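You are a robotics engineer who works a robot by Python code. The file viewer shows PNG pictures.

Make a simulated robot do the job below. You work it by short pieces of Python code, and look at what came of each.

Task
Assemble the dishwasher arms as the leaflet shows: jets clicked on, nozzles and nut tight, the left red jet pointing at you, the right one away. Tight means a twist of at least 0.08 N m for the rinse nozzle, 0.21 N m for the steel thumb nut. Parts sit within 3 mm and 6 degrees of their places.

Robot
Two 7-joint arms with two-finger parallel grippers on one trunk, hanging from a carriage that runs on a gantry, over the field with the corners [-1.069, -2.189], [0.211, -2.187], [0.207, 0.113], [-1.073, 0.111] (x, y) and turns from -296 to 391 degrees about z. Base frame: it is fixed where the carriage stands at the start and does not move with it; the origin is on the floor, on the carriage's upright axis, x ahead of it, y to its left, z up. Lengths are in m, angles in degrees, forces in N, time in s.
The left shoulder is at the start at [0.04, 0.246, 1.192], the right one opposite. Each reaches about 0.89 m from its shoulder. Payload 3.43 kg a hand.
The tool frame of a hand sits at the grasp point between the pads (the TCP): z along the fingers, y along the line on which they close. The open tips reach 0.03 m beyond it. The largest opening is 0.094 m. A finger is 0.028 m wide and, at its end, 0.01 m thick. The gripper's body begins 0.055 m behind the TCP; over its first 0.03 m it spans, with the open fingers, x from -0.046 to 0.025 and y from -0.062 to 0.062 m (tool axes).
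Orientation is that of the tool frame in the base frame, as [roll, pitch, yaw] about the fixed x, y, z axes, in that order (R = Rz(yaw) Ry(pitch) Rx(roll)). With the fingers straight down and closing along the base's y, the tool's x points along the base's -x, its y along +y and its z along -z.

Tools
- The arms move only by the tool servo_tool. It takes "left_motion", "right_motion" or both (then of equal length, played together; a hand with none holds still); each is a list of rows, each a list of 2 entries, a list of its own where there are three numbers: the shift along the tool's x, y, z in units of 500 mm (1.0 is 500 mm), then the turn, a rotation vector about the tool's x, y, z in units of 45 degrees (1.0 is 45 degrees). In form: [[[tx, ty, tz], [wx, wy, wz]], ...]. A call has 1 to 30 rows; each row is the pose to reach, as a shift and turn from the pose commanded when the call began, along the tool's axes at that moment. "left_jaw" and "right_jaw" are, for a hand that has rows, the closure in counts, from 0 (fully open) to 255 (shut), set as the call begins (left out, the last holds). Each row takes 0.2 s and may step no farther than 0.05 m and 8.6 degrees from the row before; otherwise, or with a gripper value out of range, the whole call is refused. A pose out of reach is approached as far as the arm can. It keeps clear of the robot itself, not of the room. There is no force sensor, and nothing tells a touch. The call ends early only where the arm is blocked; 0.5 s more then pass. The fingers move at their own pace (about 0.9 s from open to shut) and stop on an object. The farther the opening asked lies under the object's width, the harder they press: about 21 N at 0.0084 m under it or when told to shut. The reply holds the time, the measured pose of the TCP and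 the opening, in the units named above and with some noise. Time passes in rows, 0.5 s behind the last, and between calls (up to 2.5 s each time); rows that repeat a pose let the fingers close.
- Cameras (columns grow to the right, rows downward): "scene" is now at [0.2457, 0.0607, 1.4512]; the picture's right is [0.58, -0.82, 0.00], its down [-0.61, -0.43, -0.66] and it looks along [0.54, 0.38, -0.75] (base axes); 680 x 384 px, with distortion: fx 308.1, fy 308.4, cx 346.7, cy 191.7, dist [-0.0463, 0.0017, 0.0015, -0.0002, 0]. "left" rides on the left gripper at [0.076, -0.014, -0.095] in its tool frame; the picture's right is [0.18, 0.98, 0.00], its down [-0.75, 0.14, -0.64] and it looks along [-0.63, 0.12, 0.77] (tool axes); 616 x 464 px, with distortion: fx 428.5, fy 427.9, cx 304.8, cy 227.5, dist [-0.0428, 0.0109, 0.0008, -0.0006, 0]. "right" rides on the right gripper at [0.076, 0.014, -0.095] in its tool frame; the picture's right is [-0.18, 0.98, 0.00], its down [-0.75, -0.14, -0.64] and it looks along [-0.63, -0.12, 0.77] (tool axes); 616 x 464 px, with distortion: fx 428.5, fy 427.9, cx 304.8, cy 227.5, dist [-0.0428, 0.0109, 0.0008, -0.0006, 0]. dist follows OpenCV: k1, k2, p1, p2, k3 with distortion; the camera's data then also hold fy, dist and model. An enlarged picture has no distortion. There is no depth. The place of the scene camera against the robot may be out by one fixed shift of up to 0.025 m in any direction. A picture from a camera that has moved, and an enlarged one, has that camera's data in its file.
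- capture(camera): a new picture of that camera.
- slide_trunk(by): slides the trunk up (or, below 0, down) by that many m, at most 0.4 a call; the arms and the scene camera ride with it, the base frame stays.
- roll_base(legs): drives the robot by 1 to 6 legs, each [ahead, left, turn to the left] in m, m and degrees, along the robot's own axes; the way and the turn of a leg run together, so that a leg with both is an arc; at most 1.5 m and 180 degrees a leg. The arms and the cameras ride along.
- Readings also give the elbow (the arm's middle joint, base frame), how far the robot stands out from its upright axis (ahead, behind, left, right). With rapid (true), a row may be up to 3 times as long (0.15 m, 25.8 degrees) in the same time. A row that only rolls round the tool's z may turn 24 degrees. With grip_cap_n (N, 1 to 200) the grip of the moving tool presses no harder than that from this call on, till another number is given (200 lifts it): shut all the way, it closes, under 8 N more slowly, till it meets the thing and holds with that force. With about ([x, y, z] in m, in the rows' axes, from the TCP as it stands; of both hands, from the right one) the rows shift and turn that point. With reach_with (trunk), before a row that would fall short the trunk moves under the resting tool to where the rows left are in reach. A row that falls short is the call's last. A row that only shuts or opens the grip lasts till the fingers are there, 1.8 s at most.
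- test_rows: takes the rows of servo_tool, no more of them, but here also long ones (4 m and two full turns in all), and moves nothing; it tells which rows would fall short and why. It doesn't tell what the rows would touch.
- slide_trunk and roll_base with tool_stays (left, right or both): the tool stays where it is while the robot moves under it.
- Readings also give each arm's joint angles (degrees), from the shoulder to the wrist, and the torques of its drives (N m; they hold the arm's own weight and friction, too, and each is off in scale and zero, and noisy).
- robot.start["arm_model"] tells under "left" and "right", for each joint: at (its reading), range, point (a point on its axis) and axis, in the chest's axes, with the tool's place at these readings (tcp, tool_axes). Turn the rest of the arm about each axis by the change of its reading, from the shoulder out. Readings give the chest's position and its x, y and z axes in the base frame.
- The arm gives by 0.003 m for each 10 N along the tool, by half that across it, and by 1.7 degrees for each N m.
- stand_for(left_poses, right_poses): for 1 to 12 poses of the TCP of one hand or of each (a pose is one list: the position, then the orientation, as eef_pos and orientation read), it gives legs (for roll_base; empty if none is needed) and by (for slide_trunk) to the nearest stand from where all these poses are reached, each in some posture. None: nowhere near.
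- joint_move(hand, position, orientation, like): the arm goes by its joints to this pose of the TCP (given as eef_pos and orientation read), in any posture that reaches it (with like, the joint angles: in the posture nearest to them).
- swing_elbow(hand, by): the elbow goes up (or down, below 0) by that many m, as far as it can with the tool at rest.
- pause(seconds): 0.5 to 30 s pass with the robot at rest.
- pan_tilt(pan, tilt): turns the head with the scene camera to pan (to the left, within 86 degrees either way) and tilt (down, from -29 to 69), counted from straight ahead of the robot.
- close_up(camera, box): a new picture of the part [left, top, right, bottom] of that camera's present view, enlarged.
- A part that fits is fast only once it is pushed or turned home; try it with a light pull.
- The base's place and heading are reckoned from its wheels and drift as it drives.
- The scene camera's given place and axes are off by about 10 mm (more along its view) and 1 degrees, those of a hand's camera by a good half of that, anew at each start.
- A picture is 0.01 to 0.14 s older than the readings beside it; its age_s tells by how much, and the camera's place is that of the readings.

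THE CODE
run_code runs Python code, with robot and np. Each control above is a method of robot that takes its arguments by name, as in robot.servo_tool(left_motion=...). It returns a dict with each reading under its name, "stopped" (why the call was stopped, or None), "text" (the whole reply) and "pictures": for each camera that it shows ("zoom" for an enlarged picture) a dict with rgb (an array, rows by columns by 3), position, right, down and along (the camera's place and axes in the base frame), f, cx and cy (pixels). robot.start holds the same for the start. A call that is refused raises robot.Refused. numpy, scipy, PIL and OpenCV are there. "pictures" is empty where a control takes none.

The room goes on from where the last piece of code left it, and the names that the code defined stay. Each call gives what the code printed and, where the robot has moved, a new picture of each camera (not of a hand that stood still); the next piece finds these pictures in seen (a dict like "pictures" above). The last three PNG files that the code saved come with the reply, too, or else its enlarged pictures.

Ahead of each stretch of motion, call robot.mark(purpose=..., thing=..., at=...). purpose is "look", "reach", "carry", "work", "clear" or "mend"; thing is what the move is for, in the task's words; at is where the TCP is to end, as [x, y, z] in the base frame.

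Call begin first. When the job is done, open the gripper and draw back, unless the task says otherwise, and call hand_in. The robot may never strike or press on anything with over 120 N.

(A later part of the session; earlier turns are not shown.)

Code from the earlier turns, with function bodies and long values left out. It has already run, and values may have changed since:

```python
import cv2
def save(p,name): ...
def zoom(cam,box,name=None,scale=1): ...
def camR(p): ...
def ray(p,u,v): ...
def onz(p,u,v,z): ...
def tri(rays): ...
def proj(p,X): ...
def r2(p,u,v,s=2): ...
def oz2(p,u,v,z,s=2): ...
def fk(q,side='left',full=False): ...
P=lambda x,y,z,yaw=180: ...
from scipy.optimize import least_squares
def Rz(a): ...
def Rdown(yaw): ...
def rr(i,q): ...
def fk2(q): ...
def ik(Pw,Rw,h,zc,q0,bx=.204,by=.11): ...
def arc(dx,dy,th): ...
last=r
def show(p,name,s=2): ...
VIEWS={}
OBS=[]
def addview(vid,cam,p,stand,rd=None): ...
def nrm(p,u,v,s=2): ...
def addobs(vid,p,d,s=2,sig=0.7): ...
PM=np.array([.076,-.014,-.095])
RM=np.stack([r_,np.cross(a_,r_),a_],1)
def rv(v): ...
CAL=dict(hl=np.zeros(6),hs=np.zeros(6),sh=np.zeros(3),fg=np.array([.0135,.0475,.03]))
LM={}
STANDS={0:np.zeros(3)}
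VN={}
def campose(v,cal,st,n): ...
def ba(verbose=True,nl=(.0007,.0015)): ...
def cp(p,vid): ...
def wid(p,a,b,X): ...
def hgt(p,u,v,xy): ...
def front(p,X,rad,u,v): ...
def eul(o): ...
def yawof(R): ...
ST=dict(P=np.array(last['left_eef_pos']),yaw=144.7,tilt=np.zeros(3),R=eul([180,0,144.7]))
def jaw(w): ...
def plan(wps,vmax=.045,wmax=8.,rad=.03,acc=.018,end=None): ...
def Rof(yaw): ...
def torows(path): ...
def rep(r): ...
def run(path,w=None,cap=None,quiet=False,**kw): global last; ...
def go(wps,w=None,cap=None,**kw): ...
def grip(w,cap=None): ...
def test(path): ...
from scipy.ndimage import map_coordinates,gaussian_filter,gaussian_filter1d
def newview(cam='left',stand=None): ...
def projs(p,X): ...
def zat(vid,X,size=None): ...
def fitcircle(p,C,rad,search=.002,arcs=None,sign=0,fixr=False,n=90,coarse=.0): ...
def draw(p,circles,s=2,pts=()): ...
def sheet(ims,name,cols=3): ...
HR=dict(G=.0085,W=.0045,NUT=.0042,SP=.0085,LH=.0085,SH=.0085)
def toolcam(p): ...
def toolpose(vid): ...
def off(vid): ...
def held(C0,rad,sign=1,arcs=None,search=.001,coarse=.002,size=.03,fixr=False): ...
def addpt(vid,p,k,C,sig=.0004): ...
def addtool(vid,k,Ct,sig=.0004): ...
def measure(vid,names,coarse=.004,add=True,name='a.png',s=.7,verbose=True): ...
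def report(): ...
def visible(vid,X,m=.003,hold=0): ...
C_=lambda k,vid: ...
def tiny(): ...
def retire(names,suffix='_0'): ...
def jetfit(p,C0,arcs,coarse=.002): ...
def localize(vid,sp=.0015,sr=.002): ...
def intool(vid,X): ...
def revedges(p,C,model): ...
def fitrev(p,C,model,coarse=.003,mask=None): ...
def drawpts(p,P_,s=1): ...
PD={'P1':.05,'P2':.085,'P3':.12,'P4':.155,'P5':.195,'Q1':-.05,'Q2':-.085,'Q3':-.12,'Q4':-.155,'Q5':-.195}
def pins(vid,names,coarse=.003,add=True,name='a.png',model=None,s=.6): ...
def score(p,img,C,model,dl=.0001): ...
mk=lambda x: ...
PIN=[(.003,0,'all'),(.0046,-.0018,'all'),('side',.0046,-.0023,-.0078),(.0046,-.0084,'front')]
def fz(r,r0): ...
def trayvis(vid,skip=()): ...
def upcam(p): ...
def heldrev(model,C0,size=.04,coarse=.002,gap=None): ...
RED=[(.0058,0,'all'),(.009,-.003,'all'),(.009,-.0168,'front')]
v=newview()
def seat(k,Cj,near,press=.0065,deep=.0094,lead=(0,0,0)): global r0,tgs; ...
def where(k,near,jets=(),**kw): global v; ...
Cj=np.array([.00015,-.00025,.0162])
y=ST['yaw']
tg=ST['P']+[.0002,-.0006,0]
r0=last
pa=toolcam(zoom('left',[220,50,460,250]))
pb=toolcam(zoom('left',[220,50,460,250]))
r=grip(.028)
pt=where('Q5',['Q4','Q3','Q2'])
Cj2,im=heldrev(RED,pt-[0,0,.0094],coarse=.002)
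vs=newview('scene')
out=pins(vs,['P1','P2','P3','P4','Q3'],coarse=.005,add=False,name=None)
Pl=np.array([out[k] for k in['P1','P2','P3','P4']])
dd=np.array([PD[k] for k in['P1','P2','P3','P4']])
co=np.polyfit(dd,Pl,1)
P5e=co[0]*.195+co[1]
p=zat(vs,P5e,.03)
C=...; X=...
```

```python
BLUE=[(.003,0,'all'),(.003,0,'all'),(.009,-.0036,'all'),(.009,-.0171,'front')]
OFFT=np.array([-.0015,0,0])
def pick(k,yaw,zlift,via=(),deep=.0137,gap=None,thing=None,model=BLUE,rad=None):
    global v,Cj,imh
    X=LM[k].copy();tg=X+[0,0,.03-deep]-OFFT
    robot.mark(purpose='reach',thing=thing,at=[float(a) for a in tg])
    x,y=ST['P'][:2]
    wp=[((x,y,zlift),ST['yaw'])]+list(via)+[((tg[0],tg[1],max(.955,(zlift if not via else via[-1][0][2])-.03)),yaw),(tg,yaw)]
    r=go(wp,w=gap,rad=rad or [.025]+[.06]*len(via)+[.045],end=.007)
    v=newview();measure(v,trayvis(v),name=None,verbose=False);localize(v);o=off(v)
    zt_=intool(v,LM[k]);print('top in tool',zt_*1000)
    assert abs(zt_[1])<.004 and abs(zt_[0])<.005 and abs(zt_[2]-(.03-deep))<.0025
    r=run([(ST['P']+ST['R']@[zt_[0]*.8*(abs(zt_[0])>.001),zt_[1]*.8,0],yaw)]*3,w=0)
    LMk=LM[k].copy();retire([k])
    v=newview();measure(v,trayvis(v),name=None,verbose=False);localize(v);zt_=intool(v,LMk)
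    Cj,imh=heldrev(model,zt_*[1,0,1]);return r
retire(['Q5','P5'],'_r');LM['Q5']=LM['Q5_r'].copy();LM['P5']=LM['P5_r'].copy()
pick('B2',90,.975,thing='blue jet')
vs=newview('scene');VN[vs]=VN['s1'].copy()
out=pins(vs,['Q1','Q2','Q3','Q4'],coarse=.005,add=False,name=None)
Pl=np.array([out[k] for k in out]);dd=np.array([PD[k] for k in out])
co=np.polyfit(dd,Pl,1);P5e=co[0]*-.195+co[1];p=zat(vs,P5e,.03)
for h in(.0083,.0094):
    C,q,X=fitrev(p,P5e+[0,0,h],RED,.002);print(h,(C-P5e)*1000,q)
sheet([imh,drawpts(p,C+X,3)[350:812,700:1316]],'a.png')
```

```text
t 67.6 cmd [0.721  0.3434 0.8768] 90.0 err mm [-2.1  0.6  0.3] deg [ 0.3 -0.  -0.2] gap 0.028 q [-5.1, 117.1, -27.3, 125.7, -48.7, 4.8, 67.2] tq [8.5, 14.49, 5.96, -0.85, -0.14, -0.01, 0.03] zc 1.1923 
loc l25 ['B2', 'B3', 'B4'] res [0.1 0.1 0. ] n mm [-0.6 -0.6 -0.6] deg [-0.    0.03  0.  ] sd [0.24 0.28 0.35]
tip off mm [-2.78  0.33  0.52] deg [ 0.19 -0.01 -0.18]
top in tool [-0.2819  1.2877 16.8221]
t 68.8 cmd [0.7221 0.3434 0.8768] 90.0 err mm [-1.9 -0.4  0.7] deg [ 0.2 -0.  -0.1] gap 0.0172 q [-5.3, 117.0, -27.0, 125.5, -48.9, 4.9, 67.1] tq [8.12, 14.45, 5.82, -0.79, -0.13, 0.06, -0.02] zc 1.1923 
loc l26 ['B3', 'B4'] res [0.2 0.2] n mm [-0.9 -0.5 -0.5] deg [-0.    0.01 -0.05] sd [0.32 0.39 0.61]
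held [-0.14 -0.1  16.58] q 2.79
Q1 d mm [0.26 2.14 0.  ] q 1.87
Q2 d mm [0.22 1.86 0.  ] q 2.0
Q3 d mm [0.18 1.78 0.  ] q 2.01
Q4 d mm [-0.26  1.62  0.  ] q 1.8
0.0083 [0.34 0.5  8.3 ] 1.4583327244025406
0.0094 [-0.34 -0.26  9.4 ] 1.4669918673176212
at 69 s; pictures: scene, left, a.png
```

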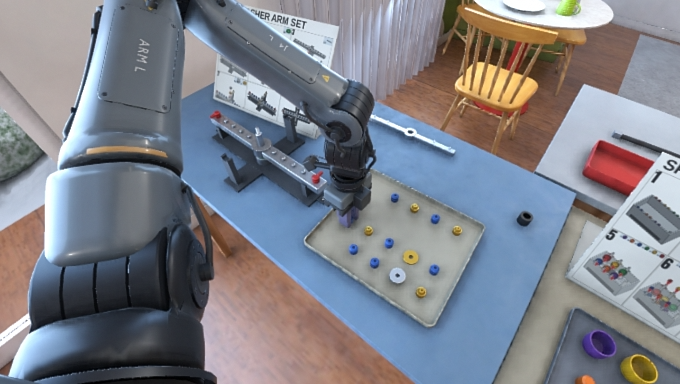

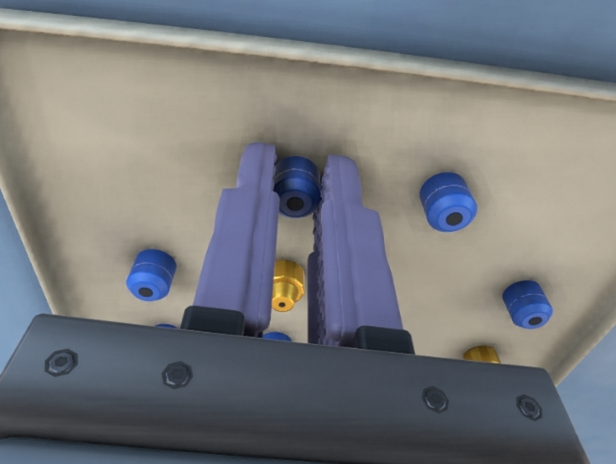

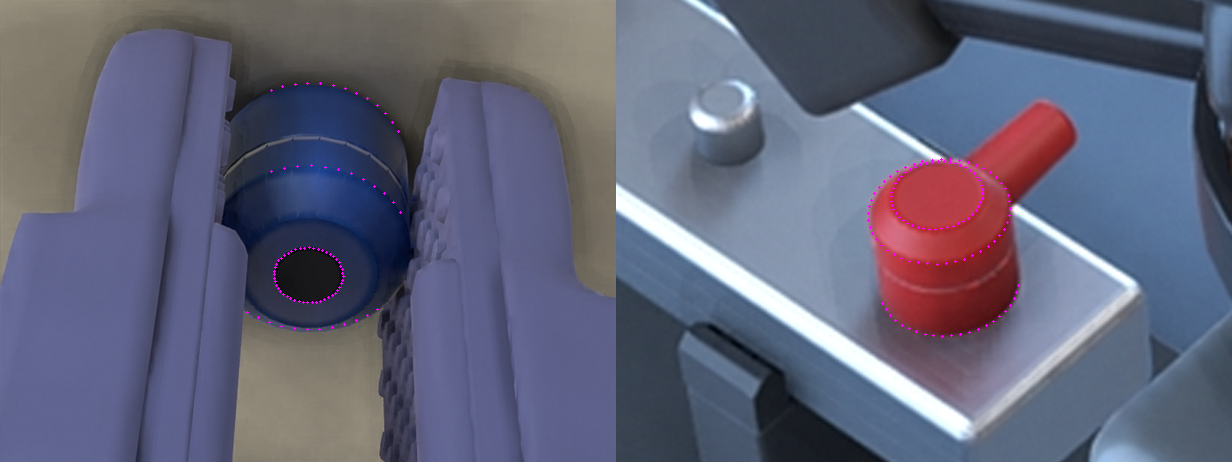

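```python
FREE=['P1','P2','P3','P4','Q1','Q2','Q3','Q4'];DONE=[]
OFFS=np.array([-.0013,0,0])
def armvis(vid,k):
    pn=[q for q in FREE if q!=k and visible(vid,LM[q],m=.004,hold=.009) and abs(LM[q][1]-LM[k][1])<.16]
    jn=['J'+q for q in DONE if visible(vid,LM['J'+q],m=.003,hold=.009) and abs(LM[q][1]-LM[k][1])<.16]
    return pn,jn
def fix(k,quiet=True,**kw):
    global v
    v=newview();pn,jn=armvis(v,k)
    import io,contextlib
    with contextlib.redirect_stdout(io.StringIO()):
        if pn: pins(v,pn,name=None,coarse=.005)
        if jn: measure(v,jn,name=None,coarse=.005)
    localize(v,**({'sp':.003}|kw));pt=intool(v,LM[k]);print(k,'in tool',np.round(pt*1000,2));return pt
def carry(k,yaw=90,gapz=.004,H=.0173):
    global Cj,imh,pt
    X=LM[k];tg=X+[0,0,gapz+H+Cj[2]]-OFFS-Rdown(yaw)@[Cj[0],Cj[1],0]
    robot.mark(purpose='carry',thing='blue jet onto the long arm',at=[float(tg[0]),float(tg[1]),float(tg[2]-.012)])
    x,y=ST['P'][:2]
    if k[0]=='P': wp=[((x,y,.965),ST['yaw']),((.735,.57,1.015),yaw),((tg[0],tg[1],1.015),yaw),(tg,yaw)];rad=[.05,.06,.03]
    else: wp=[((x,y,.975),ST['yaw']),((tg[0],tg[1],.99),yaw),(tg,yaw)];rad=[.05,.025]
    r=go(wp,rad=rad,end=.005)
    pt=fix(k);off(v);Cj,imh=heldrev(BLUE,Cj);print('miss mm',np.round((pt-Cj)[:2]*1000,2))
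carry('P4');save(imh,'a.png')
```

```text
t 73.1 cmd [0.731  0.7991 0.9425] 90.0 err mm [-0.7 -1.1  1.8] deg [ 0.2 -0.  -0.1] gap 0.0172 q [19.2, 116.5, -86.2, 61.8, -36.2, 49.3, 8.0] tq [-0.8, 22.99, 2.28, -7.14, -0.02, 0.17, -0.04] zc 1.1921 
Traceback (most recent call last):
  File "code63", line 24, in carry
    pt=fix(k);off(v);Cj,imh=heldrev(BLUE,Cj);print('miss mm',np.round((pt-Cj)[:2]*1000,2))
  File "code63", line 15, in fix
    localize(v,**({'sp':.003}|kw));pt=intool(v,LM[k]);print(k,'in tool',np.round(pt*1000,2));return pt
    ~~~~~~~~^^^^^^^^^^^^^^^^^^^^^^
  File "code45", line 8, in localize
    s=least_squares(f,np.zeros(6),x_scale=.001,loss='soft_l1',f_scale=2);VN[vid]=s.x
  File "code45", line 6, in f
    P_,R_=campose(V,CAL,STANDS,n);c=(L-P_)@R_
                                     ~^~~
ValueError: operands could not be broadcast together with shapes (0,) (3,)
at 73 s; pictures: scene, left
```

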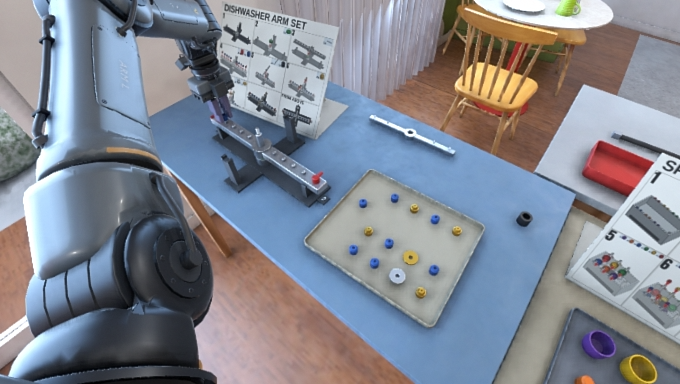

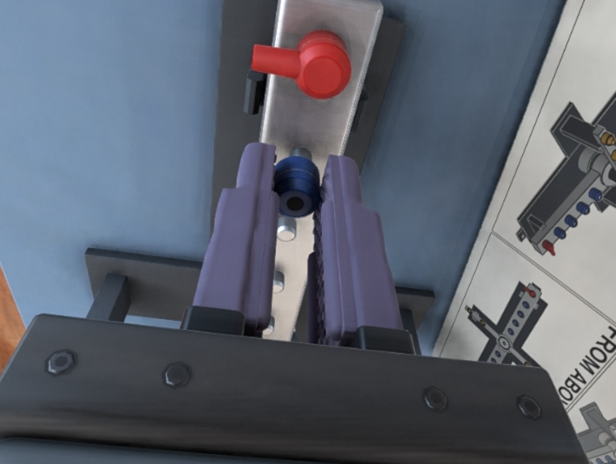

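```python
def vismask(vid,Xs,m=.0012,hold=None):
    Tt,Rt_=toolpose(vid);Xt=(np.atleast_2d(Xs)-Tt)@Rt_;c=PM+RM@CAL['hl'][:3];g=VIEWS[vid]['rd']['left_finger_gap']/2
    pts=c+(Xt-c)[:,None,:]*np.linspace(0.05,1,300)[None,:,None];x,y,z=pts[...,0],pts[...,1],pts[...,2];ay=np.abs(y)
    lo=np.where(z>.012,g,g-.0025);hi=np.where(z>.012,g+.0115,g+.02)
    f=(np.abs(x)<.014+m)&(ay>lo-m)&(ay<hi+m)&(z<.03+m)
    b=(z<-.05+m)&(x<.027+m)&(ay<.08)
    occ=f|b
    if hold is not None: occ|=(np.hypot(x-hold[0],y)<hold[3]+m)&(z>hold[1]-m)&(z<hold[2]+m)
    pf=cp(VIEWS[vid]['full'],vid);u=np.array([proj(pf,a) for a in np.atleast_2d(Xs)])
    return ~occ.any(1)&(u[:,0]>6)&(u[:,0]<610)&(u[:,1]>6)&(u[:,1]<458)
def fitrev(p,C,model,coarse=.003,mask=None,vmask=None):
    img=gaussian_filter(p['rgb'].astype(float),(1,1,0));C=np.array(C,float);X,N=revedges(p,C,model)
    if mask is not None: k=np.array([mask(C+x) for x in X]);X=X[k];N=N[k]
    if vmask is not None: k=vmask(C+X);X=X[k];N=N[k]
    def samp(Y):
        u=projs(p,Y.reshape(-1,3));return np.stack([map_coordinates(img[...,c],[u[:,1],u[:,0]],order=1,mode='nearest') for c in range(3)],1).reshape(Y.shape)
    for span,step,dl in((coarse,.0002,.00025),(.0003,.00004,.00012)):
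        g=np.arange(-span,span+1e-9,step);O=np.array([[a,b,0] for a in g for b in g])
        d=samp(C+O[:,None]+X+N*dl)-samp(C+O[:,None]+X-N*dl);sc=np.sqrt(np.linalg.norm(d,axis=2)).mean(1)
        C=C+O[sc.argmax()]
        if span==coarse: q=sc.max()/np.median(sc)
    return C,q,X
RED=[(.0058,0,'all'),(.009,-.0033,'all'),(.009,-.0168,'front')]
BLUE=[(.003,0,'all'),(.003,0,'all'),(.009,-.0036,'all'),(.009,-.0171,'front')]
HJ=.00885
for k in('P5','Q5'): LM['J'+k]=LM[k]+[0,0,HJ]
def armmodels():
    d={q:PIN for q in FREE};d.update({'J'+q:BLUE for q in DONE});d.update(JP5=RED,JQ5=RED);return d
def fixmodels(models,hold,near=None,coarse=.004,minfrac=.45,sp=.003,sr=.002,new=True):
    global v,IMS
    if new: v=newview()
    zs={}
    for it in range(2):
        OBS[:]=[o_ for o_ in OBS if o_[0]!=v];IMS=[]
        for q,mod in models.items():
            if near is not None and np.linalg.norm(LM[q]-near)>.165: continue
            pf=cp(VIEWS[v]['full'],v)
            if (LM[q]-pf['position'])@pf['along']<.03: continue
            X,_=revedges(pf,LM[q],mod);vm=lambda Y:vismask(v,Y,hold=hold,m=.002 if it==0 else .0008)
            fr=vm(LM[q]+X).mean()
            if fr<(.7 if it==0 else minfrac): continue
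            if q not in zs: zs[q]=zat(v,LM[q]-[0,0,.005],.034 if max(m_[0] for m_ in mod if m_[0]!='side')>.008 else .022)
            if zs[q] is None: continue
            p=cp(zs[q],v);C,ql,X=fitrev(p,LM[q],mod,coarse if it==0 else .0008,vmask=vm)
            addpt(v,p,q,C,.0005/fr**2);IMS.append(drawpts(p,C+X,.5))
        import io,contextlib
        if not IMS: continue
        if it==0:
            with contextlib.redirect_stdout(io.StringIO()): localize(v,sp,sr)
        else: localize(v,sp,sr)
def fix(k,holding=True,**kw):
    mods=armmodels();mods.pop(k,None)
    fixmodels(mods,(Cj[0],Cj[2],Cj[2]+.0173,.009) if holding else None,near=LM[k],**kw)
    pt=intool(v,LM[k]);print(k,'in tool',np.round(pt*1000,2));return pt
pt=fix('P4');off(v);Cj,imh=heldrev(BLUE,Cj);print('miss mm',np.round((pt-Cj)[:2]*1000,2));sheet(IMS,'a.png',4)
p=zat(v,LM['P4'],.04);save(drawpts(p,LM['P4']+revedges(p,LM['P4'],PIN)[0],1),'b.png')
```

```text
loc l29 ['JP5'] res [0.] n mm [-1.9 -0.2 -0.1] deg [-0.    0.01 -0.  ] sd [0.43 1.06 2.81]
P4 in tool [ 0.68  1.54 38.89]
tip off mm [-2.93 -0.84  1.01] deg [ 0.15  0.04 -0.14]
held [-0.12 -0.12 16.58] q 3.11
miss mm [0.8  1.66]
at 73 s; pictures: a.png, b.png
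```

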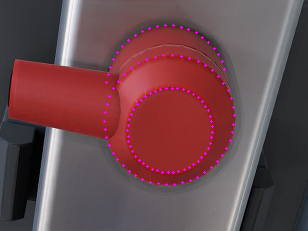

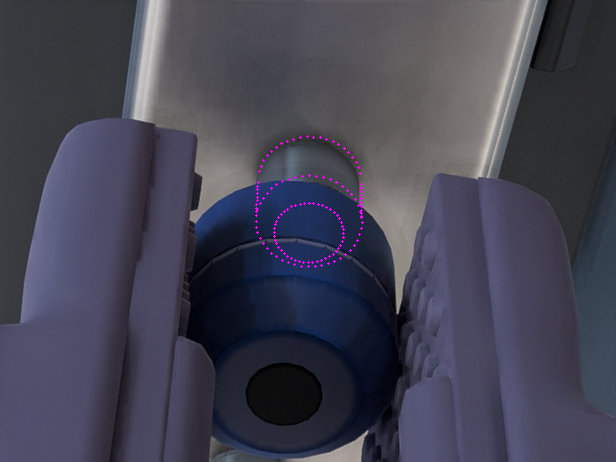

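```python
def fixmodels(models,hold,near=None,coarse=.004,minfrac=.25,sp=.003,sr=.002,new=True):
    global v,IMS
    import io,contextlib
    if new: v=newview()
    zs={}
    for it,(fmin,mm,co) in enumerate([(.7,.002,coarse),(minfrac,.0006,.002),(minfrac,.0004,.0006)]):
        old=[o_ for o_ in OBS if o_[0]==v];OBS[:]=[o_ for o_ in OBS if o_[0]!=v];IMS=[]
        for q,mod in models.items():
            if near is not None and np.linalg.norm(LM[q]-near)>.165: continue
            pf=cp(VIEWS[v]['full'],v)
            if (LM[q]-pf['position'])@pf['along']<.03: continue
            X,_=revedges(pf,LM[q],mod);vm=lambda Y:vismask(v,Y,hold=hold,m=mm)
            fr=vm(LM[q]+X).mean()
            if fr<fmin: continue
            if q not in zs: zs[q]=zat(v,LM[q]-[0,0,.005],.034 if max(m_[0] for m_ in mod if m_[0]!='side')>.008 else .022)
            if zs[q] is None: continue
            p=cp(zs[q],v);C,ql,X=fitrev(p,LM[q],mod,co,vmask=vm)
            addpt(v,p,q,C,.0005/fr);IMS.append(drawpts(p,C+X,.5))
        if not IMS: continue
        if it<2:
            with contextlib.redirect_stdout(io.StringIO()): localize(v,sp,sr)
        else: localize(v,sp,sr)
def fix(k,holding=True,**kw):
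    mods=armmodels();mods.pop(k,None)
    fixmodels(mods,(Cj[0],Cj[2]+.002,Cj[2]+.0173,.009) if holding else None,near=LM[k],**kw)
    pt=intool(v,LM[k]);print(k,'in tool',np.round(pt*1000,2));return pt
pt=fix('P4');off(v);print('miss mm',np.round((pt-Cj)[:2]*1000,2))
p=zat(v,LM['P4'],.04);sheet(IMS+[drawpts(p,LM['P4']+revedges(p,LM['P4'],PIN)[0],1)[80:311,150:458]],'a.png',4)
```

```text
loc l30 ['P2', 'P3', 'JP5'] res [0.7 0.4 0.5] n mm [-1.8 -0.8 -2. ] deg [-0.   -0.    0.11] sd [0.3  0.25 0.55]
P4 in tool [ 1.21  1.22 37.04]
tip off mm [-2.61 -1.37 -0.83] deg [ 0.14  0.03 -0.03]
miss mm [1.33 1.34]
at 73 s; pictures: a.png
```

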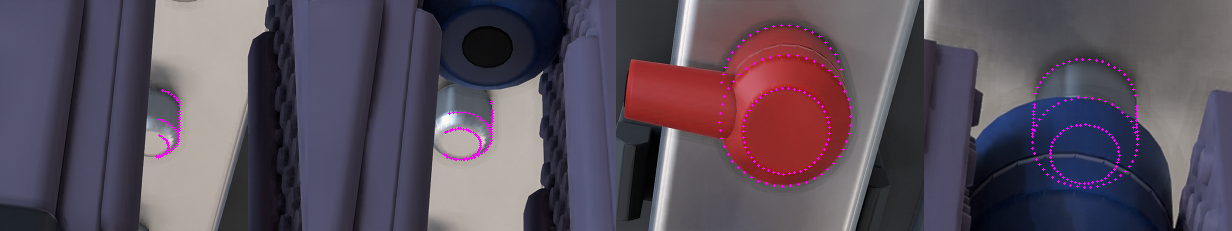

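```python
Tt,Rt_=toolpose(v);d=Rt_@np.r_[(pt-Cj)[:2],pt[2]-Cj[2]-.0173-.001]
r=run([(ST['P']+d*[1,1,.5],90),(ST['P']+d,90)])
pt=fix('P4');off(v);print('miss mm',np.round((pt-Cj)[:2]*1000,2));tiny()
```

```text
t 73.8 cmd [0.7324 0.8004 0.9403] 90.0 err mm [-1.9 -0.1  1.6] deg [ 0.2 -0.  -0.1] gap 0.0172 q [19.1, 115.9, -86.3, 61.1, -36.0, 49.4, 8.0] tq [-1.13, 22.92, 2.36, -6.91, -0.02, -0.02, 0.01] zc 1.1921 
loc l31 ['P2', 'P3', 'JP5'] res [0.8 0.7 0.7] n mm [-2.4 -1.1 -1.8] deg [-0.01 -0.    0.14] sd [0.3  0.26 0.57]
P4 in tool [-0.31  0.28 34.62]
tip off mm [-3.02 -1.18 -1.09] deg [ 0.2   0.01 -0.07]
miss mm [-0.19  0.4 ]
at 74 s; pictures: scene, left, z.png
```

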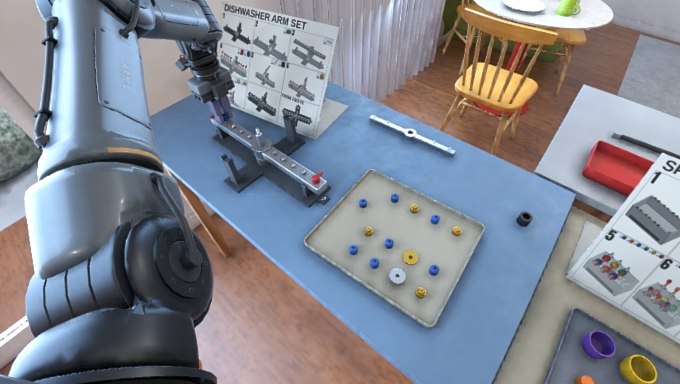

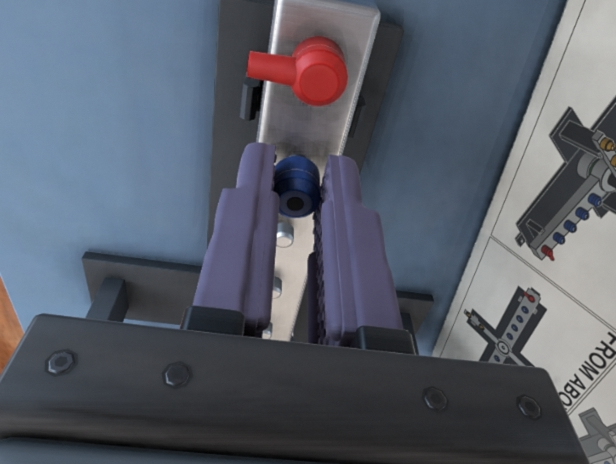

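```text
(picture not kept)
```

```python
def press(k,extra=.006):
    global r0,tgs,pt,ptp,imh
    r0=last;Tt,Rt_=toolpose(v);y=ST['yaw']
    d=Rt_@np.r_[(pt-Cj)[:2],pt[2]-Cj[2]-.009];gapz=pt[2]-Cj[2]-.0173
    tgs=ST['P']+d;p0=ST['P'].copy()
    robot.mark(purpose='work',thing='blue jet, clicked on',at=[float(a) for a in tgs])
    z0=p0[2];zc=z0-gapz
    zs=([z0-gapz*.4,zc+.0003] if gapz>.002 else [])+[zc-.002,zc-.0055,tgs[2]-.001,tgs[2]-.004,tgs[2]-extra]
    r=run([(np.r_[tgs[:2],z],y) for z in zs]);print('F',fz(r,r0))
    ptp=fix(k);C2,imh=heldrev(BLUE,Cj);print('moved in hand',np.round((C2-Cj)*1000,2),'top-to-top',round((ptp[2]-Cj[2])*1000-(C2[0]-ptp[0])*1000/.755,2))
    return C2
def pull(k,up=.0045):
    y=ST['yaw']
    r=run([(tgs+[0,0,-.001],y),(tgs+[0,0,up-.001],y),(tgs+[0,0,up],y)]);print('F',fz(r,r0))
    pu=fix(k,sp=.005,sr=.008);print('pin moved in hand',np.round((pu-ptp)*1000,2));return pu
C2=press('P4');pa=zoom('left',[200,0,420,260])['rgb']
if np.abs(C2-Cj).max()<.0007:
    pu=pull('P4');pb=zoom('left',[200,0,420,260])['rgb'];sheet([pa,pb],'a.png')
else: save(imh,'a.png')
```

```text
t 75.0 cmd [0.7328 0.8003 0.9253] 90.0 err mm [-0.8  0.8  6.2] deg [0. 0. 0.] gap 0.0172 q [19.9, 114.8, -87.2, 60.7, -35.6, 48.9, 8.2] tq [-0.88, 16.41, 0.93, -5.44, 0.46, -1.32, 0.05] zc 1.1924 
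F [-3.3396 -6.3614 14.5505]
loc l32 ['P3', 'JP5'] res [0.6 0.4] n mm [-2.8  0.4 -2. ] deg [0.   0.   0.06] sd [0.28 0.28 0.6 ]
P4 in tool [ 0.18 -0.1  24.86]
held [-0.14 -0.1  16.58] q 2.97
moved in hand [-0.02  0.02  0.  ] top-to-top 8.72
t 75.8 cmd [0.7328 0.8003 0.9358] 90.0 err mm [-1.5 -1.  -0.4] deg [ 0.2 -0.  -0.2] gap 0.0172 q [19.4, 115.3, -86.6, 61.0, -35.8, 48.9, 8.1] tq [-1.23, 25.17, 2.54, -7.73, -0.12, -0.12, 0.02] zc 1.192 
F [ 0.3525 -0.4206 -3.3656]
loc l33 ['P3', 'JP5'] res [0.1 0.1] n mm [-2.  -1.4 -5.3] deg [0.1  0.02 0.16] sd [0.93 0.53 1.56]
P4 in tool [-0.07 -0.07 25.51]
pin moved in hand [-0.25  0.03  0.65]
at 76 s; pictures: scene, left, a.png
```

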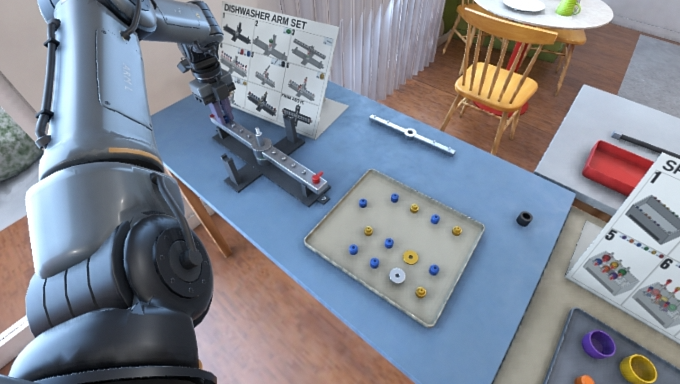

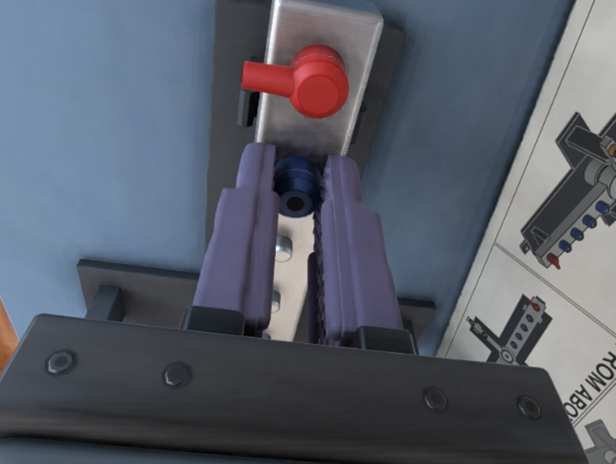

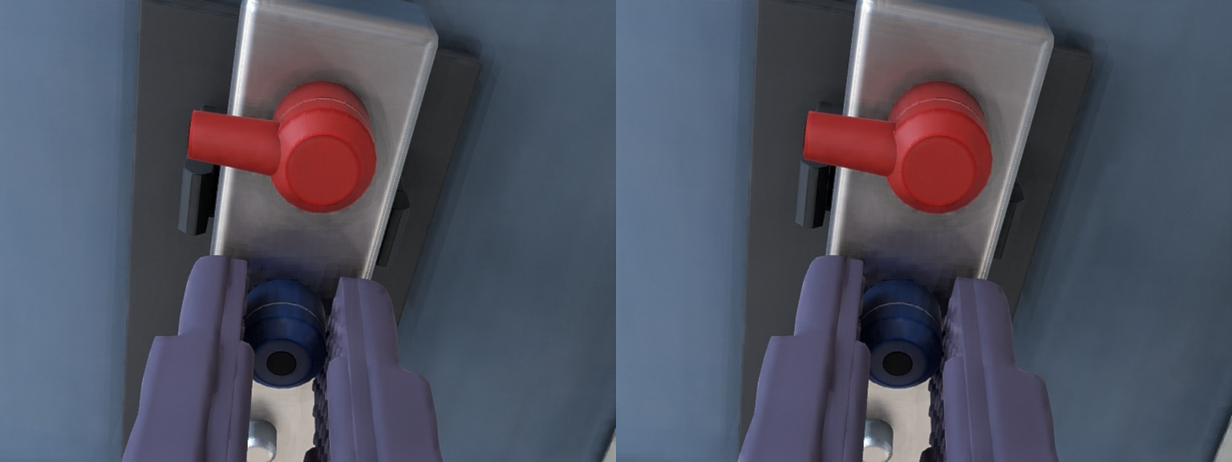

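```python
def release(k):
    y=ST['yaw'];r=run([(tgs+[0,0,.002],y),(tgs+[0,0,.0003],y)],quiet=True)
    robot.mark(purpose='clear',thing='blue jet',at=[float(tgs[0]),float(tgs[1]),.99])
    r=run([(ST['P'],y)],.028,quiet=True)
    FREE.remove(k);DONE.append(k);LM['J'+k]=LM[k]+[0,0,HJ+.0003]
def fetch(j,frm):
    if frm[0]=='P': pick(j,90,1.015,via=[((.735,.57,1.015),90)],thing='blue jet')
    else: pick(j,90,.985,thing='blue jet')
release('P4')
x,y=ST['P'][:2]
test([((x,y,1.015),90),((.735,.57,1.015),90)]+[(LM[k]+[0,0,z],90) for k in['B1','B7','B8','B5'] for z in(.1,.016,.1)])
fetch('B3','P4')
carry('P3');sheet(IMS+[imh[::2,::2]],'a.png',5)
```

```text
every row is in reach
t 81.6 cmd [0.778  0.3472 0.8768] 90.0 err mm [0.5 0.  1. ] deg [ 0.2 -0.3 -0.1] gap 0.0283 q [-14.0, 113.8, -16.4, 113.9, -52.7, 9.2, 61.7] tq [9.95, 14.55, 6.84, -1.97, -0.02, 0.04, -0.07] zc 1.1924 
loc l34 ['B3'] res [0.] n mm [-0.  -0.1  0. ] deg [-0.  0. -0.] sd [0.34 0.92 1.21]
tip off mm [-1.69  0.14  1.72] deg [ 0.24 -0.14 -0.14]
top in tool [-0.0936  0.2205 18.021 ]
t 82.8 cmd [0.7782 0.3472 0.8768] 90.0 err mm [-1.6 -0.2  0.4] deg [ 0.2 -0.3 -0.1] gap 0.0173 q [-13.9, 113.8, -16.4, 114.0, -52.7, 9.1, 61.8] tq [8.98, 14.94, 6.54, -1.5, -0.1, 0.1, 0.01] zc 1.1924 
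Traceback (most recent call last):
  File "code68", line 8, in fetch
    if frm[0]=='P': pick(j,90,1.015,via=[((.735,.57,1.015),90)],thing='blue jet')
                    ~~~~^^^^^^^^^^^^^^^^^^^^^^^^^^^^^^^^^^^^^^^^^^^^^^^^^^^^^^^^^
  File "code62", line 16, in pick
    v=newview();measure(v,trayvis(v),name=None,verbose=False);localize(v);zt_=intool(v,LMk)
                                                              ~~~~~~~~^^^
  File "code45", line 8, in localize
    s=least_squares(f,np.zeros(6),x_scale=.001,loss='soft_l1',f_scale=2);VN[vid]=s.x
  File "code45", line 6, in f
    P_,R_=campose(V,CAL,STANDS,n);c=(L-P_)@R_
                                     ~^~~
ValueError: operands could not be broadcast together with shapes (0,) (3,)
at 83 s; pictures: scene, left, 361_zoom.png
```

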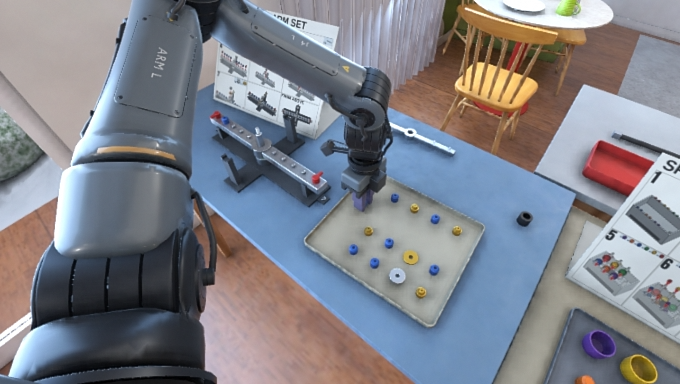

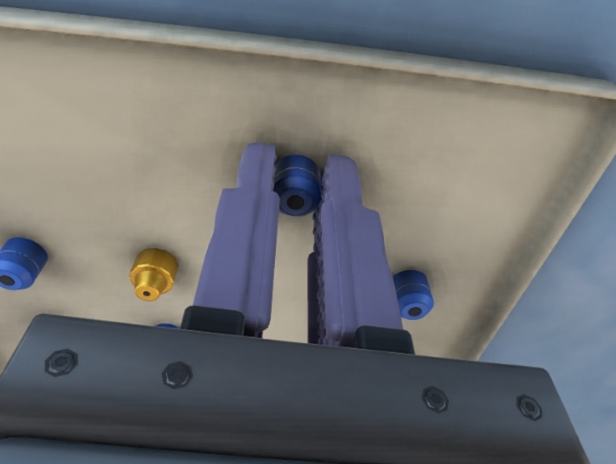

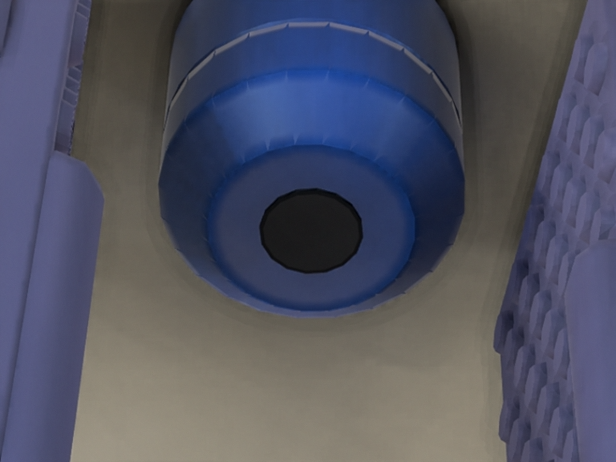

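```python
def vismask(vid,Xs,m=.0012,hold=None):
    Tt,Rt_=toolpose(vid);Xt=(np.atleast_2d(Xs)-Tt)@Rt_;c=PM+RM@CAL['hl'][:3];g=VIEWS[vid]['rd']['left_finger_gap']/2
    pts=c+(Xt-c)[:,None,:]*np.linspace(0.05,1,300)[None,:,None];x,y,z=pts[...,0],pts[...,1],pts[...,2];ay=np.abs(y)
    lo=np.where(z>.012,g,g-.002);hi=np.where(z>.012,g+.011,g+.0165)
    occ=(np.abs(x)<.014+m)&(ay>lo-m)&(ay<hi+m)&(z<.03+m)
    if hold is not None: occ|=(np.hypot(x-hold[0],y)<hold[3]+m)&(z>hold[1]-m)&(z<hold[2]+m)
    pf=cp(VIEWS[vid]['full'],vid);u=np.array([proj(pf,a) for a in np.atleast_2d(Xs)])
    front=(np.atleast_2d(Xs)-pf['position'])@pf['along']>.03
    return front&~occ.any(1)&(u[:,0]>5)&(u[:,0]<611)&(u[:,1]>5)&(u[:,1]<310+(u[:,0]-35)*.104-m*2000)
def trayvis(vid,skip=()):
    th=np.linspace(0,6.28,8);E=np.stack([np.cos(th),np.sin(th),0*th],1)
    return [k for k in HR if k in LM and k[0] in 'BNW' and k!='NUT' and k not in skip and vismask(vid,LM[k]+E*HR[k],m=.001).mean()>.85]
measure(v,trayvis(v),name=None,verbose=False);localize(v);zt_=intool(v,LM['B3_0']);print(zt_)
Cj,imh=heldrev(BLUE,zt_*[1,0,1])
OFFS=np.array([-.0023,-.0008,-.0005])
carry('P3');sheet(IMS+[imh[::2,::2]],'a.png',5)
```

```text
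loc l35 ['N1'] res [0.] n mm [ 0.5  0.5 -0.8] deg [ 0.02 -0.01  0.  ] sd [0.49 1.2  1.  ]
[-0.0005  0.0002  0.0171]
held [ 0.17 -0.02 17.07] q 2.83
t 86.9 cmd [0.732  0.7646 0.9435] 90.0 err mm [-1.4 -0.5  0.4] deg [ 0.2 -0.3 -0.1] gap 0.0173 q [20.4, 120.7, -83.4, 71.7, -37.3, 43.7, 11.1] tq [-0.38, 21.45, 3.08, -6.77, 0.05, 0.06, -0.1] zc 1.1928 
loc l36 ['P1', 'P2', 'JP4'] res [1.1 0.9 0.5] n mm [-0.6 -1.  -1. ] deg [-0.02 -0.01  0.09] sd [0.31 0.28 0.62]
P3 in tool [ 1.46  0.22 37.9 ]
tip off mm [-2.57 -2.12 -0.97] deg [ 0.2  -0.26  0.  ]
held [ 0.15 -0.04 17.07] q 3.15
miss mm [1.31 0.26]
at 87 s; pictures: scene, left, a.png
```

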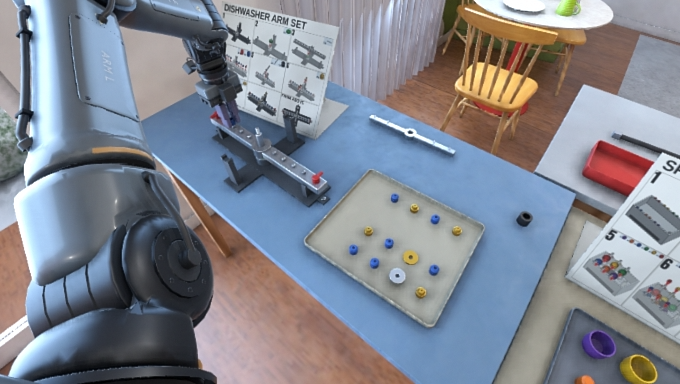

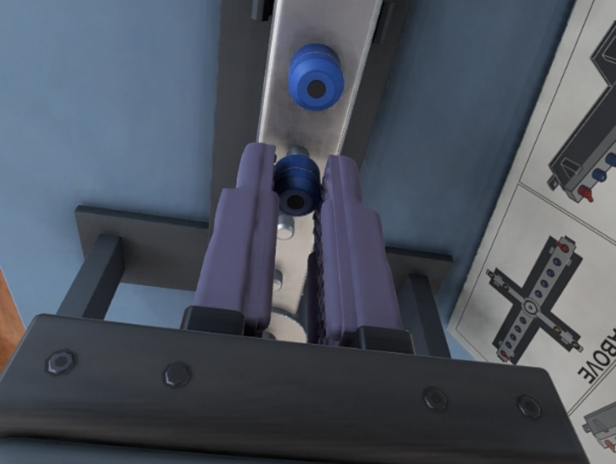

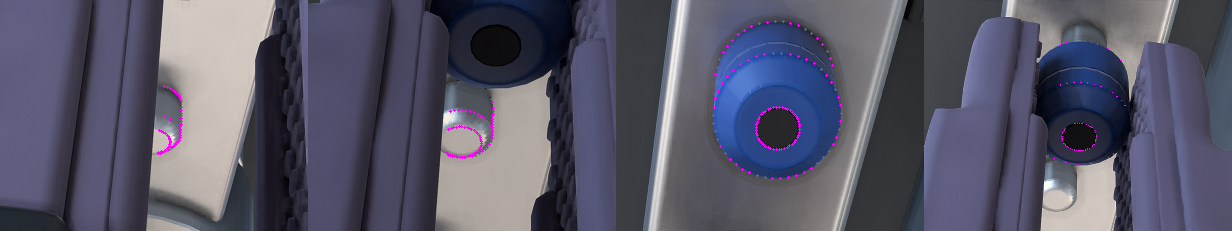

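```python
def click(k):
    global ok
    C2=press(k);pa=zoom('left',[200,0,420,260])['rgb'];z1=VN[v][2];ok=False
    if np.abs(C2-Cj).max()<.0007 and abs(ptp[2]-Cj[2]-.0088)<.0015:
        pu=pull(k);pb=zoom('left',[200,0,420,260])['rgb'];sheet([pa[::2,::2],pb[::2,::2]],'b.png')
        ok=np.abs(pu-ptp).max()<.0015;print('HOLDS' if ok else 'CHECK')
    else: save(imh,'b.png');print('CHECK')
    return ok
if click('P3'):
    release('P3');fetch('B4','P3');carry('P2');sheet(IMS+[imh[::2,::2]],'a.png',5)
```

```text
t 88.5 cmd [0.7323 0.7659 0.9256] 90.0 err mm [-1.4 -0.5  6.5] deg [-0.  -0.2 -0.1] gap 0.0173 q [21.1, 119.2, -84.5, 70.9, -36.6, 43.1, 11.3] tq [-1.34, 15.89, -0.1, -6.3, 0.23, -1.36, -0.02] zc 1.1918 
F [-2.0612 -7.499  14.4222]
loc l37 ['P1', 'P2', 'JP4'] res [0.4 0.2 0.3] n mm [-0.6 -1.6 -1.8] deg [ 0.   -0.    0.06] sd [0.28 0.25 0.56]
P3 in tool [ 0.75 -0.17 24.59]
held [ 0.41 -0.02 17.07] q 2.6
moved in hand [0.26 0.02 0.  ] top-to-top 7.98
t 89.5 cmd [0.7323 0.7659 0.9361] 90.0 err mm [-0.8 -1.9 -0.3] deg [ 0.1 -0.1 -0.2] gap 0.0173 q [20.8, 119.7, -84.0, 71.1, -36.8, 43.3, 11.2] tq [-1.94, 24.48, 2.81, -8.44, -0.39, -0.26, -0.05] zc 1.1916 
F [ 1.6239 -1.9905 -4.4386]
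loc l38 ['P1', 'P2', 'JP4'] res [0.3 0.3 0.1] n mm [-0.6  0.3 -4.5] deg [ 0.05 -0.    0.17] sd [0.93 0.42 1.61]
P3 in tool [-0.59  0.08 26.88]
pin moved in hand [-1.34  0.24  2.28]
CHECK
at 90 s; pictures: scene, left, b.png
```

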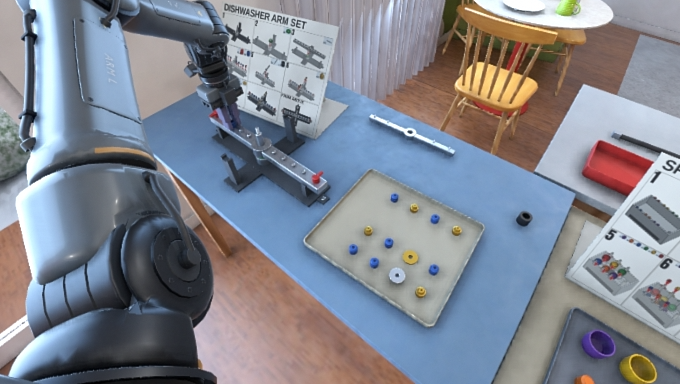

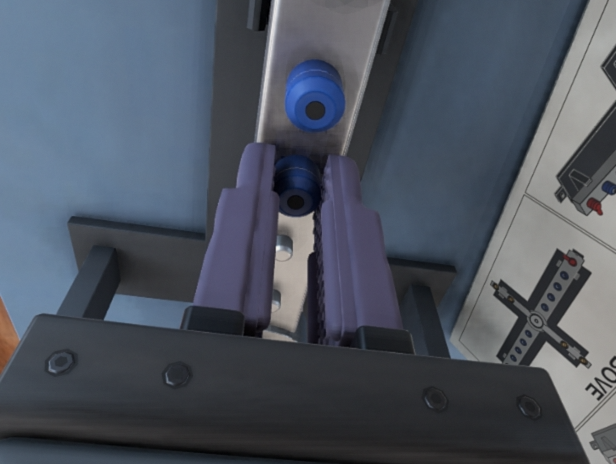

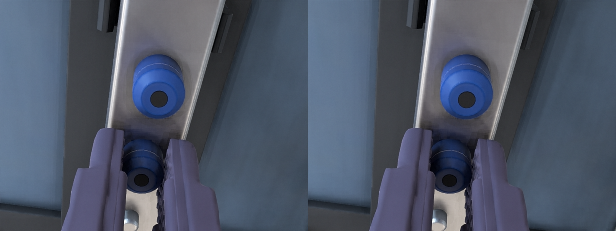

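```python
def click(k):
    global ok
    C2=press(k);pa=zoom('left',[200,0,420,260])['rgb'];ok=False
    tt=(ptp[2]-Cj[2])-(C2[0]-ptp[0])/.755
    if np.abs(C2-Cj).max()<.0007 and .0075<tt<.0095:
        pu=pull(k);pb=zoom('left',[200,0,420,260])['rgb'];sheet([pa[::2,::2],pb[::2,::2]],'b.png')
        e=(pu-ptp)[2]+(pu-ptp)[0]/.72;ok=abs(e)<.001;print('slip mm',round(e*1000,2),'HOLDS' if ok else 'CHECK')
    else: save(imh,'b.png');print('CHECK')
    return ok
OFFS=np.array([-.0023,-.0016,-.0007])
release('P3');fetch('B4','P3');carry('P2');sheet(IMS+[imh[::2,::2]],'a.png',5)
```

```text
t 95.2 cmd [0.8383 0.2979 0.8768] 90.0 err mm [-1.2  0.2  1.8] deg [-0.1 -0.2 -0.2] gap 0.028 q [-37.4, 123.7, 1.7, 102.4, -45.3, 17.5, 67.1] tq [14.52, 10.67, 5.8, -2.64, -0.04, -0.06, -0.05] zc 1.1919 
loc l39 ['B4', 'N2'] res [0.2 0.2] n mm [-0.4 -1.  -0.9] deg [ 0.02  0.01 -0.  ] sd [0.31 0.4  0.59]
tip off mm [-1.64 -1.87  0.62] deg [-0.13 -0.26 -0.11]
top in tool [ 1.8397  0.1947 16.9156]
t 95.9 cmd [0.8385 0.2994 0.8768] 90.0 err mm [-1.4 -0.1  2. ] deg [-0.2 -0.2 -0.2] gap 0.0174 q [-37.2, 123.6, 1.4, 102.4, -45.3, 17.5, 66.9] tq [13.35, 11.99, 6.18, -3.11, -0.1, 0.05, 0.03] zc 1.1919 
loc l40 ['N2'] res [0.] n mm [-0.1 -0.2  0.2] deg [-0.01  0.   -0.  ] sd [0.4  1.18 1.  ]
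held [-0.64 -0.18 17.5 ] q 2.88
t 100.0 cmd [0.7323 0.7312 0.9441] 90.0 err mm [-2.8 -0.4  0.1] deg [ 0.2  0.1 -0.2] gap 0.017 q [21.3, 123.4, -80.6, 79.2, -39.2, 39.4, 13.7] tq [-0.08, 20.69, 3.62, -5.65, -0.04, 0.02, 0.0] zc 1.1929 
loc l41 ['P1', 'JP3'] res [0.8 0.4] n mm [-0.7 -1.  -3.1] deg [ 0.02  0.01 -0.07] sd [0.31 0.33 0.7 ]
P2 in tool [-1.   -0.18 37.94]
tip off mm [-2.3  -1.26 -1.56] deg [ 0.13 -0.02 -0.08]
held [-0.62 -0.04 17.5 ] q 3.16
miss mm [-0.38 -0.14]
at 100 s; pictures: scene, left, a.png
```

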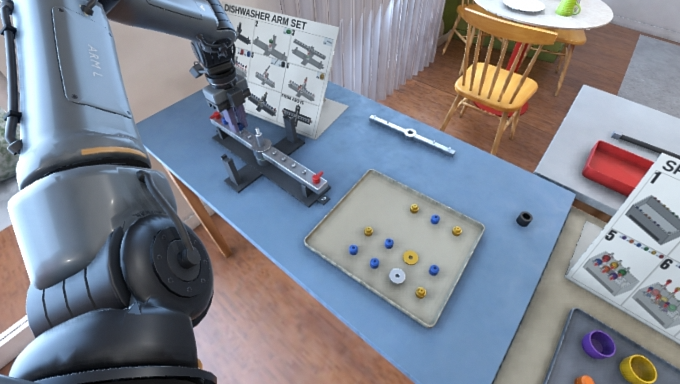

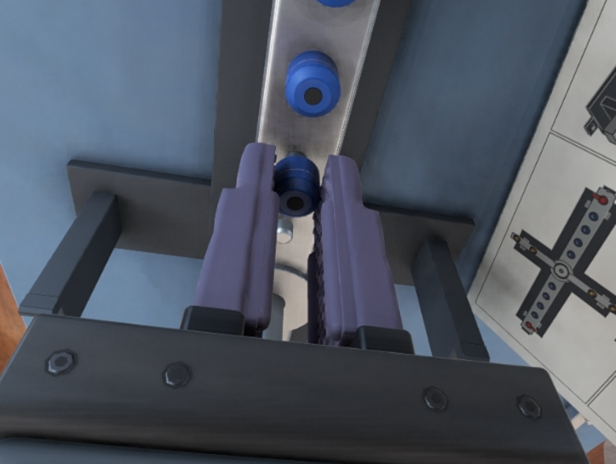

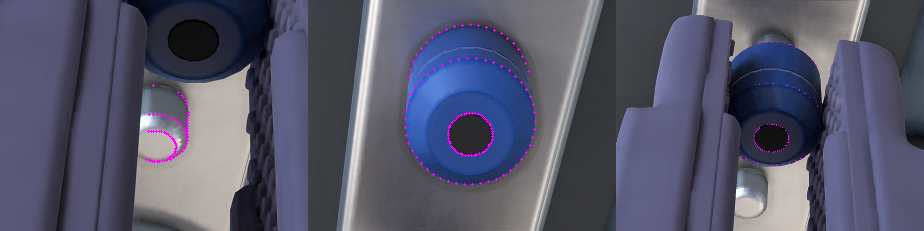

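```python
Cj=Cj+np.array([.00045,0,-.0006])
def pick(k,yaw,zlift,via=(),deep=.0137,gap=None,thing=None,model=BLUE,rad=None):
    global v,Cj,imh
    X=LM[k].copy();tg=X+[0,0,.03-deep]-OFFT
    robot.mark(purpose='reach',thing=thing,at=[float(a) for a in tg])
    x,y=ST['P'][:2]
    wp=[((x,y,zlift),ST['yaw'])]+list(via)+[((tg[0],tg[1],max(.955,(zlift if not via else via[-1][0][2])-.03)),yaw),(tg,yaw)]
    r=go(wp,w=gap,rad=rad or [.025]+[.06]*len(via)+[.045],end=.007)
    v=newview();measure(v,trayvis(v),name=None,verbose=False);localize(v,zoff=(OFFT[2],.0007));o=off(v)
    zt_=intool(v,LM[k]);print('top in tool',zt_*1000)
    assert abs(zt_[1])<.004 and abs(zt_[0])<.005 and abs(zt_[2]-(.03-deep))<.0025
    r=run([(ST['P']+ST['R']@[zt_[0]*.8*(abs(zt_[0])>.001),zt_[1]*.8,0],yaw)]*3,w=0,quiet=True);print('gap',r['left_finger_gap'])
    retire([k]);Cj,imh=heldrev(model,zt_*[.5,0,1]);return r
ZOFF=[None]
def localize(vid,sp=.0015,sr=.002,zoff=None):
    zoff=zoff or ZOFF[0]
    ob=[o_ for o_ in OBS if o_[0]==vid and o_[1] in LM];V=VIEWS[vid]
    L=np.array([LM[o_[1]] for o_ in ob]).reshape(-1,3);U=np.array([o_[2] for o_ in ob]).reshape(-1,2);S=np.array([o_[3] for o_ in ob])
    def f(n):
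        P_,R_=campose(V,CAL,STANDS,n);c=(L-P_)@R_;ex=0
        if zoff is not None:
            Rt_=R_@(RM@rv(CAL['hl'][3:])).T;ex=((P_-Rt_@(PM+RM@CAL['hl'][:3]))[2]-ST['P'][2]-zoff[0])/zoff[1]
        return np.r_[((c[:,:2]/c[:,2:]-U)/np.hypot(S,.00008/c[:,2])[:,None]).ravel(),n[:3]/sp,n[3:]/sr,ex]
    s=least_squares(f,np.zeros(6),x_scale=.001,loss='soft_l1',f_scale=2);VN[vid]=s.x
    Cv=np.linalg.inv(s.jac.T@s.jac)
    print('loc',vid,[o_[1] for o_ in ob],'res',np.round(np.abs(s.fun[:-7]).reshape(-1,2).max(1),1),'n mm',np.round(s.x[:3]*1000,1),'sd',np.round(np.sqrt(np.diag(Cv))[:3]*1000,2))
OFFT=np.array([-.0018,-.0003,.0005]);OFFS=np.array([-.0023,-.0014,-.001])
def carry(k,yaw=90,gapz=.0035,H=.0173,zs=.0006):
    global Cj,imh,pt
    X=LM[k];tg=X+[0,0,gapz+H+Cj[2]]-OFFS-Rdown(yaw)@[Cj[0],Cj[1],0]
    robot.mark(purpose='carry',thing='blue jet onto the long arm',at=[float(tg[0]),float(tg[1]),float(tg[2]-.012)])
    x,y=ST['P'][:2]
    if k[0]=='P': wp=[((x,y,.965),ST['yaw']),((.735,.57,1.015),yaw),((tg[0],tg[1],1.015),yaw),(tg,yaw)];rad=[.05,.06,.025]
    else: wp=[((x,y,.975),ST['yaw']),((tg[0],tg[1],.99),yaw),(tg,yaw)];rad=[.05,.025]
    r=go(wp,rad=rad,end=.005)
    ZOFF[0]=(OFFS[2],zs);pt=fix(k);ZOFF[0]=None;off(v);Cj,imh=heldrev(BLUE,Cj);print('miss mm',np.round((pt-Cj)[:2]*1000,2))
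    p=zat(v,LM[k],.04);sheet(IMS+[drawpts(p,LM[k]+revedges(p,LM[k],PIN)[0],1)[80:311,150:458],imh[::2,::2]],'a.png',5)
if click('P2'):
    release('P2');fetch('B1','P2');carry('P1')
```

```text
t 101.6 cmd [0.7321 0.7304 0.9261] 90.0 err mm [-1.5  0.2  6.4] deg [ 0.1 -0.  -0.1] gap 0.017 q [22.0, 122.1, -81.5, 79.0, -38.5, 38.5, 14.1] tq [-0.37, 15.16, 1.88, -5.11, 0.48, -0.98, -0.06] zc 1.192 
F [-3.4832 -4.6804 13.1607]
loc l42 ['P1', 'JP3'] res [0.1 0.1] n mm [ 0.1 -2.4 -0.7] sd [0.28 0.3  0.63]
P2 in tool [-0.04 -0.21 26.  ]
held [-0.23 -0.14 16.9 ] q 3.0
moved in hand [-0.06 -0.1   0.  ] top-to-top 9.34
t 102.6 cmd [0.7321 0.7304 0.9366] 90.0 err mm [-0.2 -0.9 -0.7] deg [ 0.1 -0.1 -0.2] gap 0.017 q [21.7, 122.6, -81.1, 79.0, -38.8, 38.8, 13.9] tq [-0.46, 23.13, 3.93, -7.81, -0.27, -0.32, 0.01] zc 1.1931 
F [ 0.2992 -1.9958 -4.2635]
loc l43 ['P1', 'JP3'] res [0.1 0.1] n mm [-1.8  0.5 -3.7] sd [0.93 0.5  1.64]
P2 in tool [-1.31  0.06 27.79]
pin moved in hand [-1.26  0.27  1.8 ]
slip mm 0.04 HOLDS
t 108.0 cmd [0.6678 0.2871 0.8763] 90.0 err mm [-0.6 -0.6  1.3] deg [ 0.   0.1 -0.2] gap 0.0283 q [-12.0, 110.3, -12.4, 135.4, -58.5, -2.6, 79.8] tq [8.21, 12.97, 5.67, 0.5, -0.08, 0.07, -0.08] zc 1.1919 
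loc l44 ['B1', 'B7', 'N1'] res [0.9 0.8 0.7] n mm [-0.3  0.3 -1. ] sd [0.32 0.26 0.31]
tip off mm [-1.96 -0.65  0.37] deg [ 0.05  0.17 -0.08]
top in tool [ 0.3575  0.1217 16.1674]
gap 0.0169
held [ 0.16 -0.1  16.17] q 2.81
t 113.1 cmd [0.7322 0.6952 0.9426] 90.0 err mm [-0.2  0.6  1.7] deg [ 0.   0.1 -0.2] gap 0.0169 q [23.3, 125.4, -77.6, 86.2, -42.0, 35.1, 16.4] tq [0.17, 19.96, 4.96, -5.22, -0.12, -0.05, -0.06] zc 1.1922 
loc l45 ['JP2'] res [0.] n mm [-1.1  0.2 -3.2] sd [0.3  0.35 0.62]
P1 in tool [ 0.22 -0.38 37.07]
tip off mm [-2.02 -1.45 -0.89] deg [-0.09  0.06 -0.12]
held [ 0.18 -0.08 16.17] q 3.15
miss mm [ 0.05 -0.3 ]
at 113 s; pictures: scene, left, b.png, a.png
```

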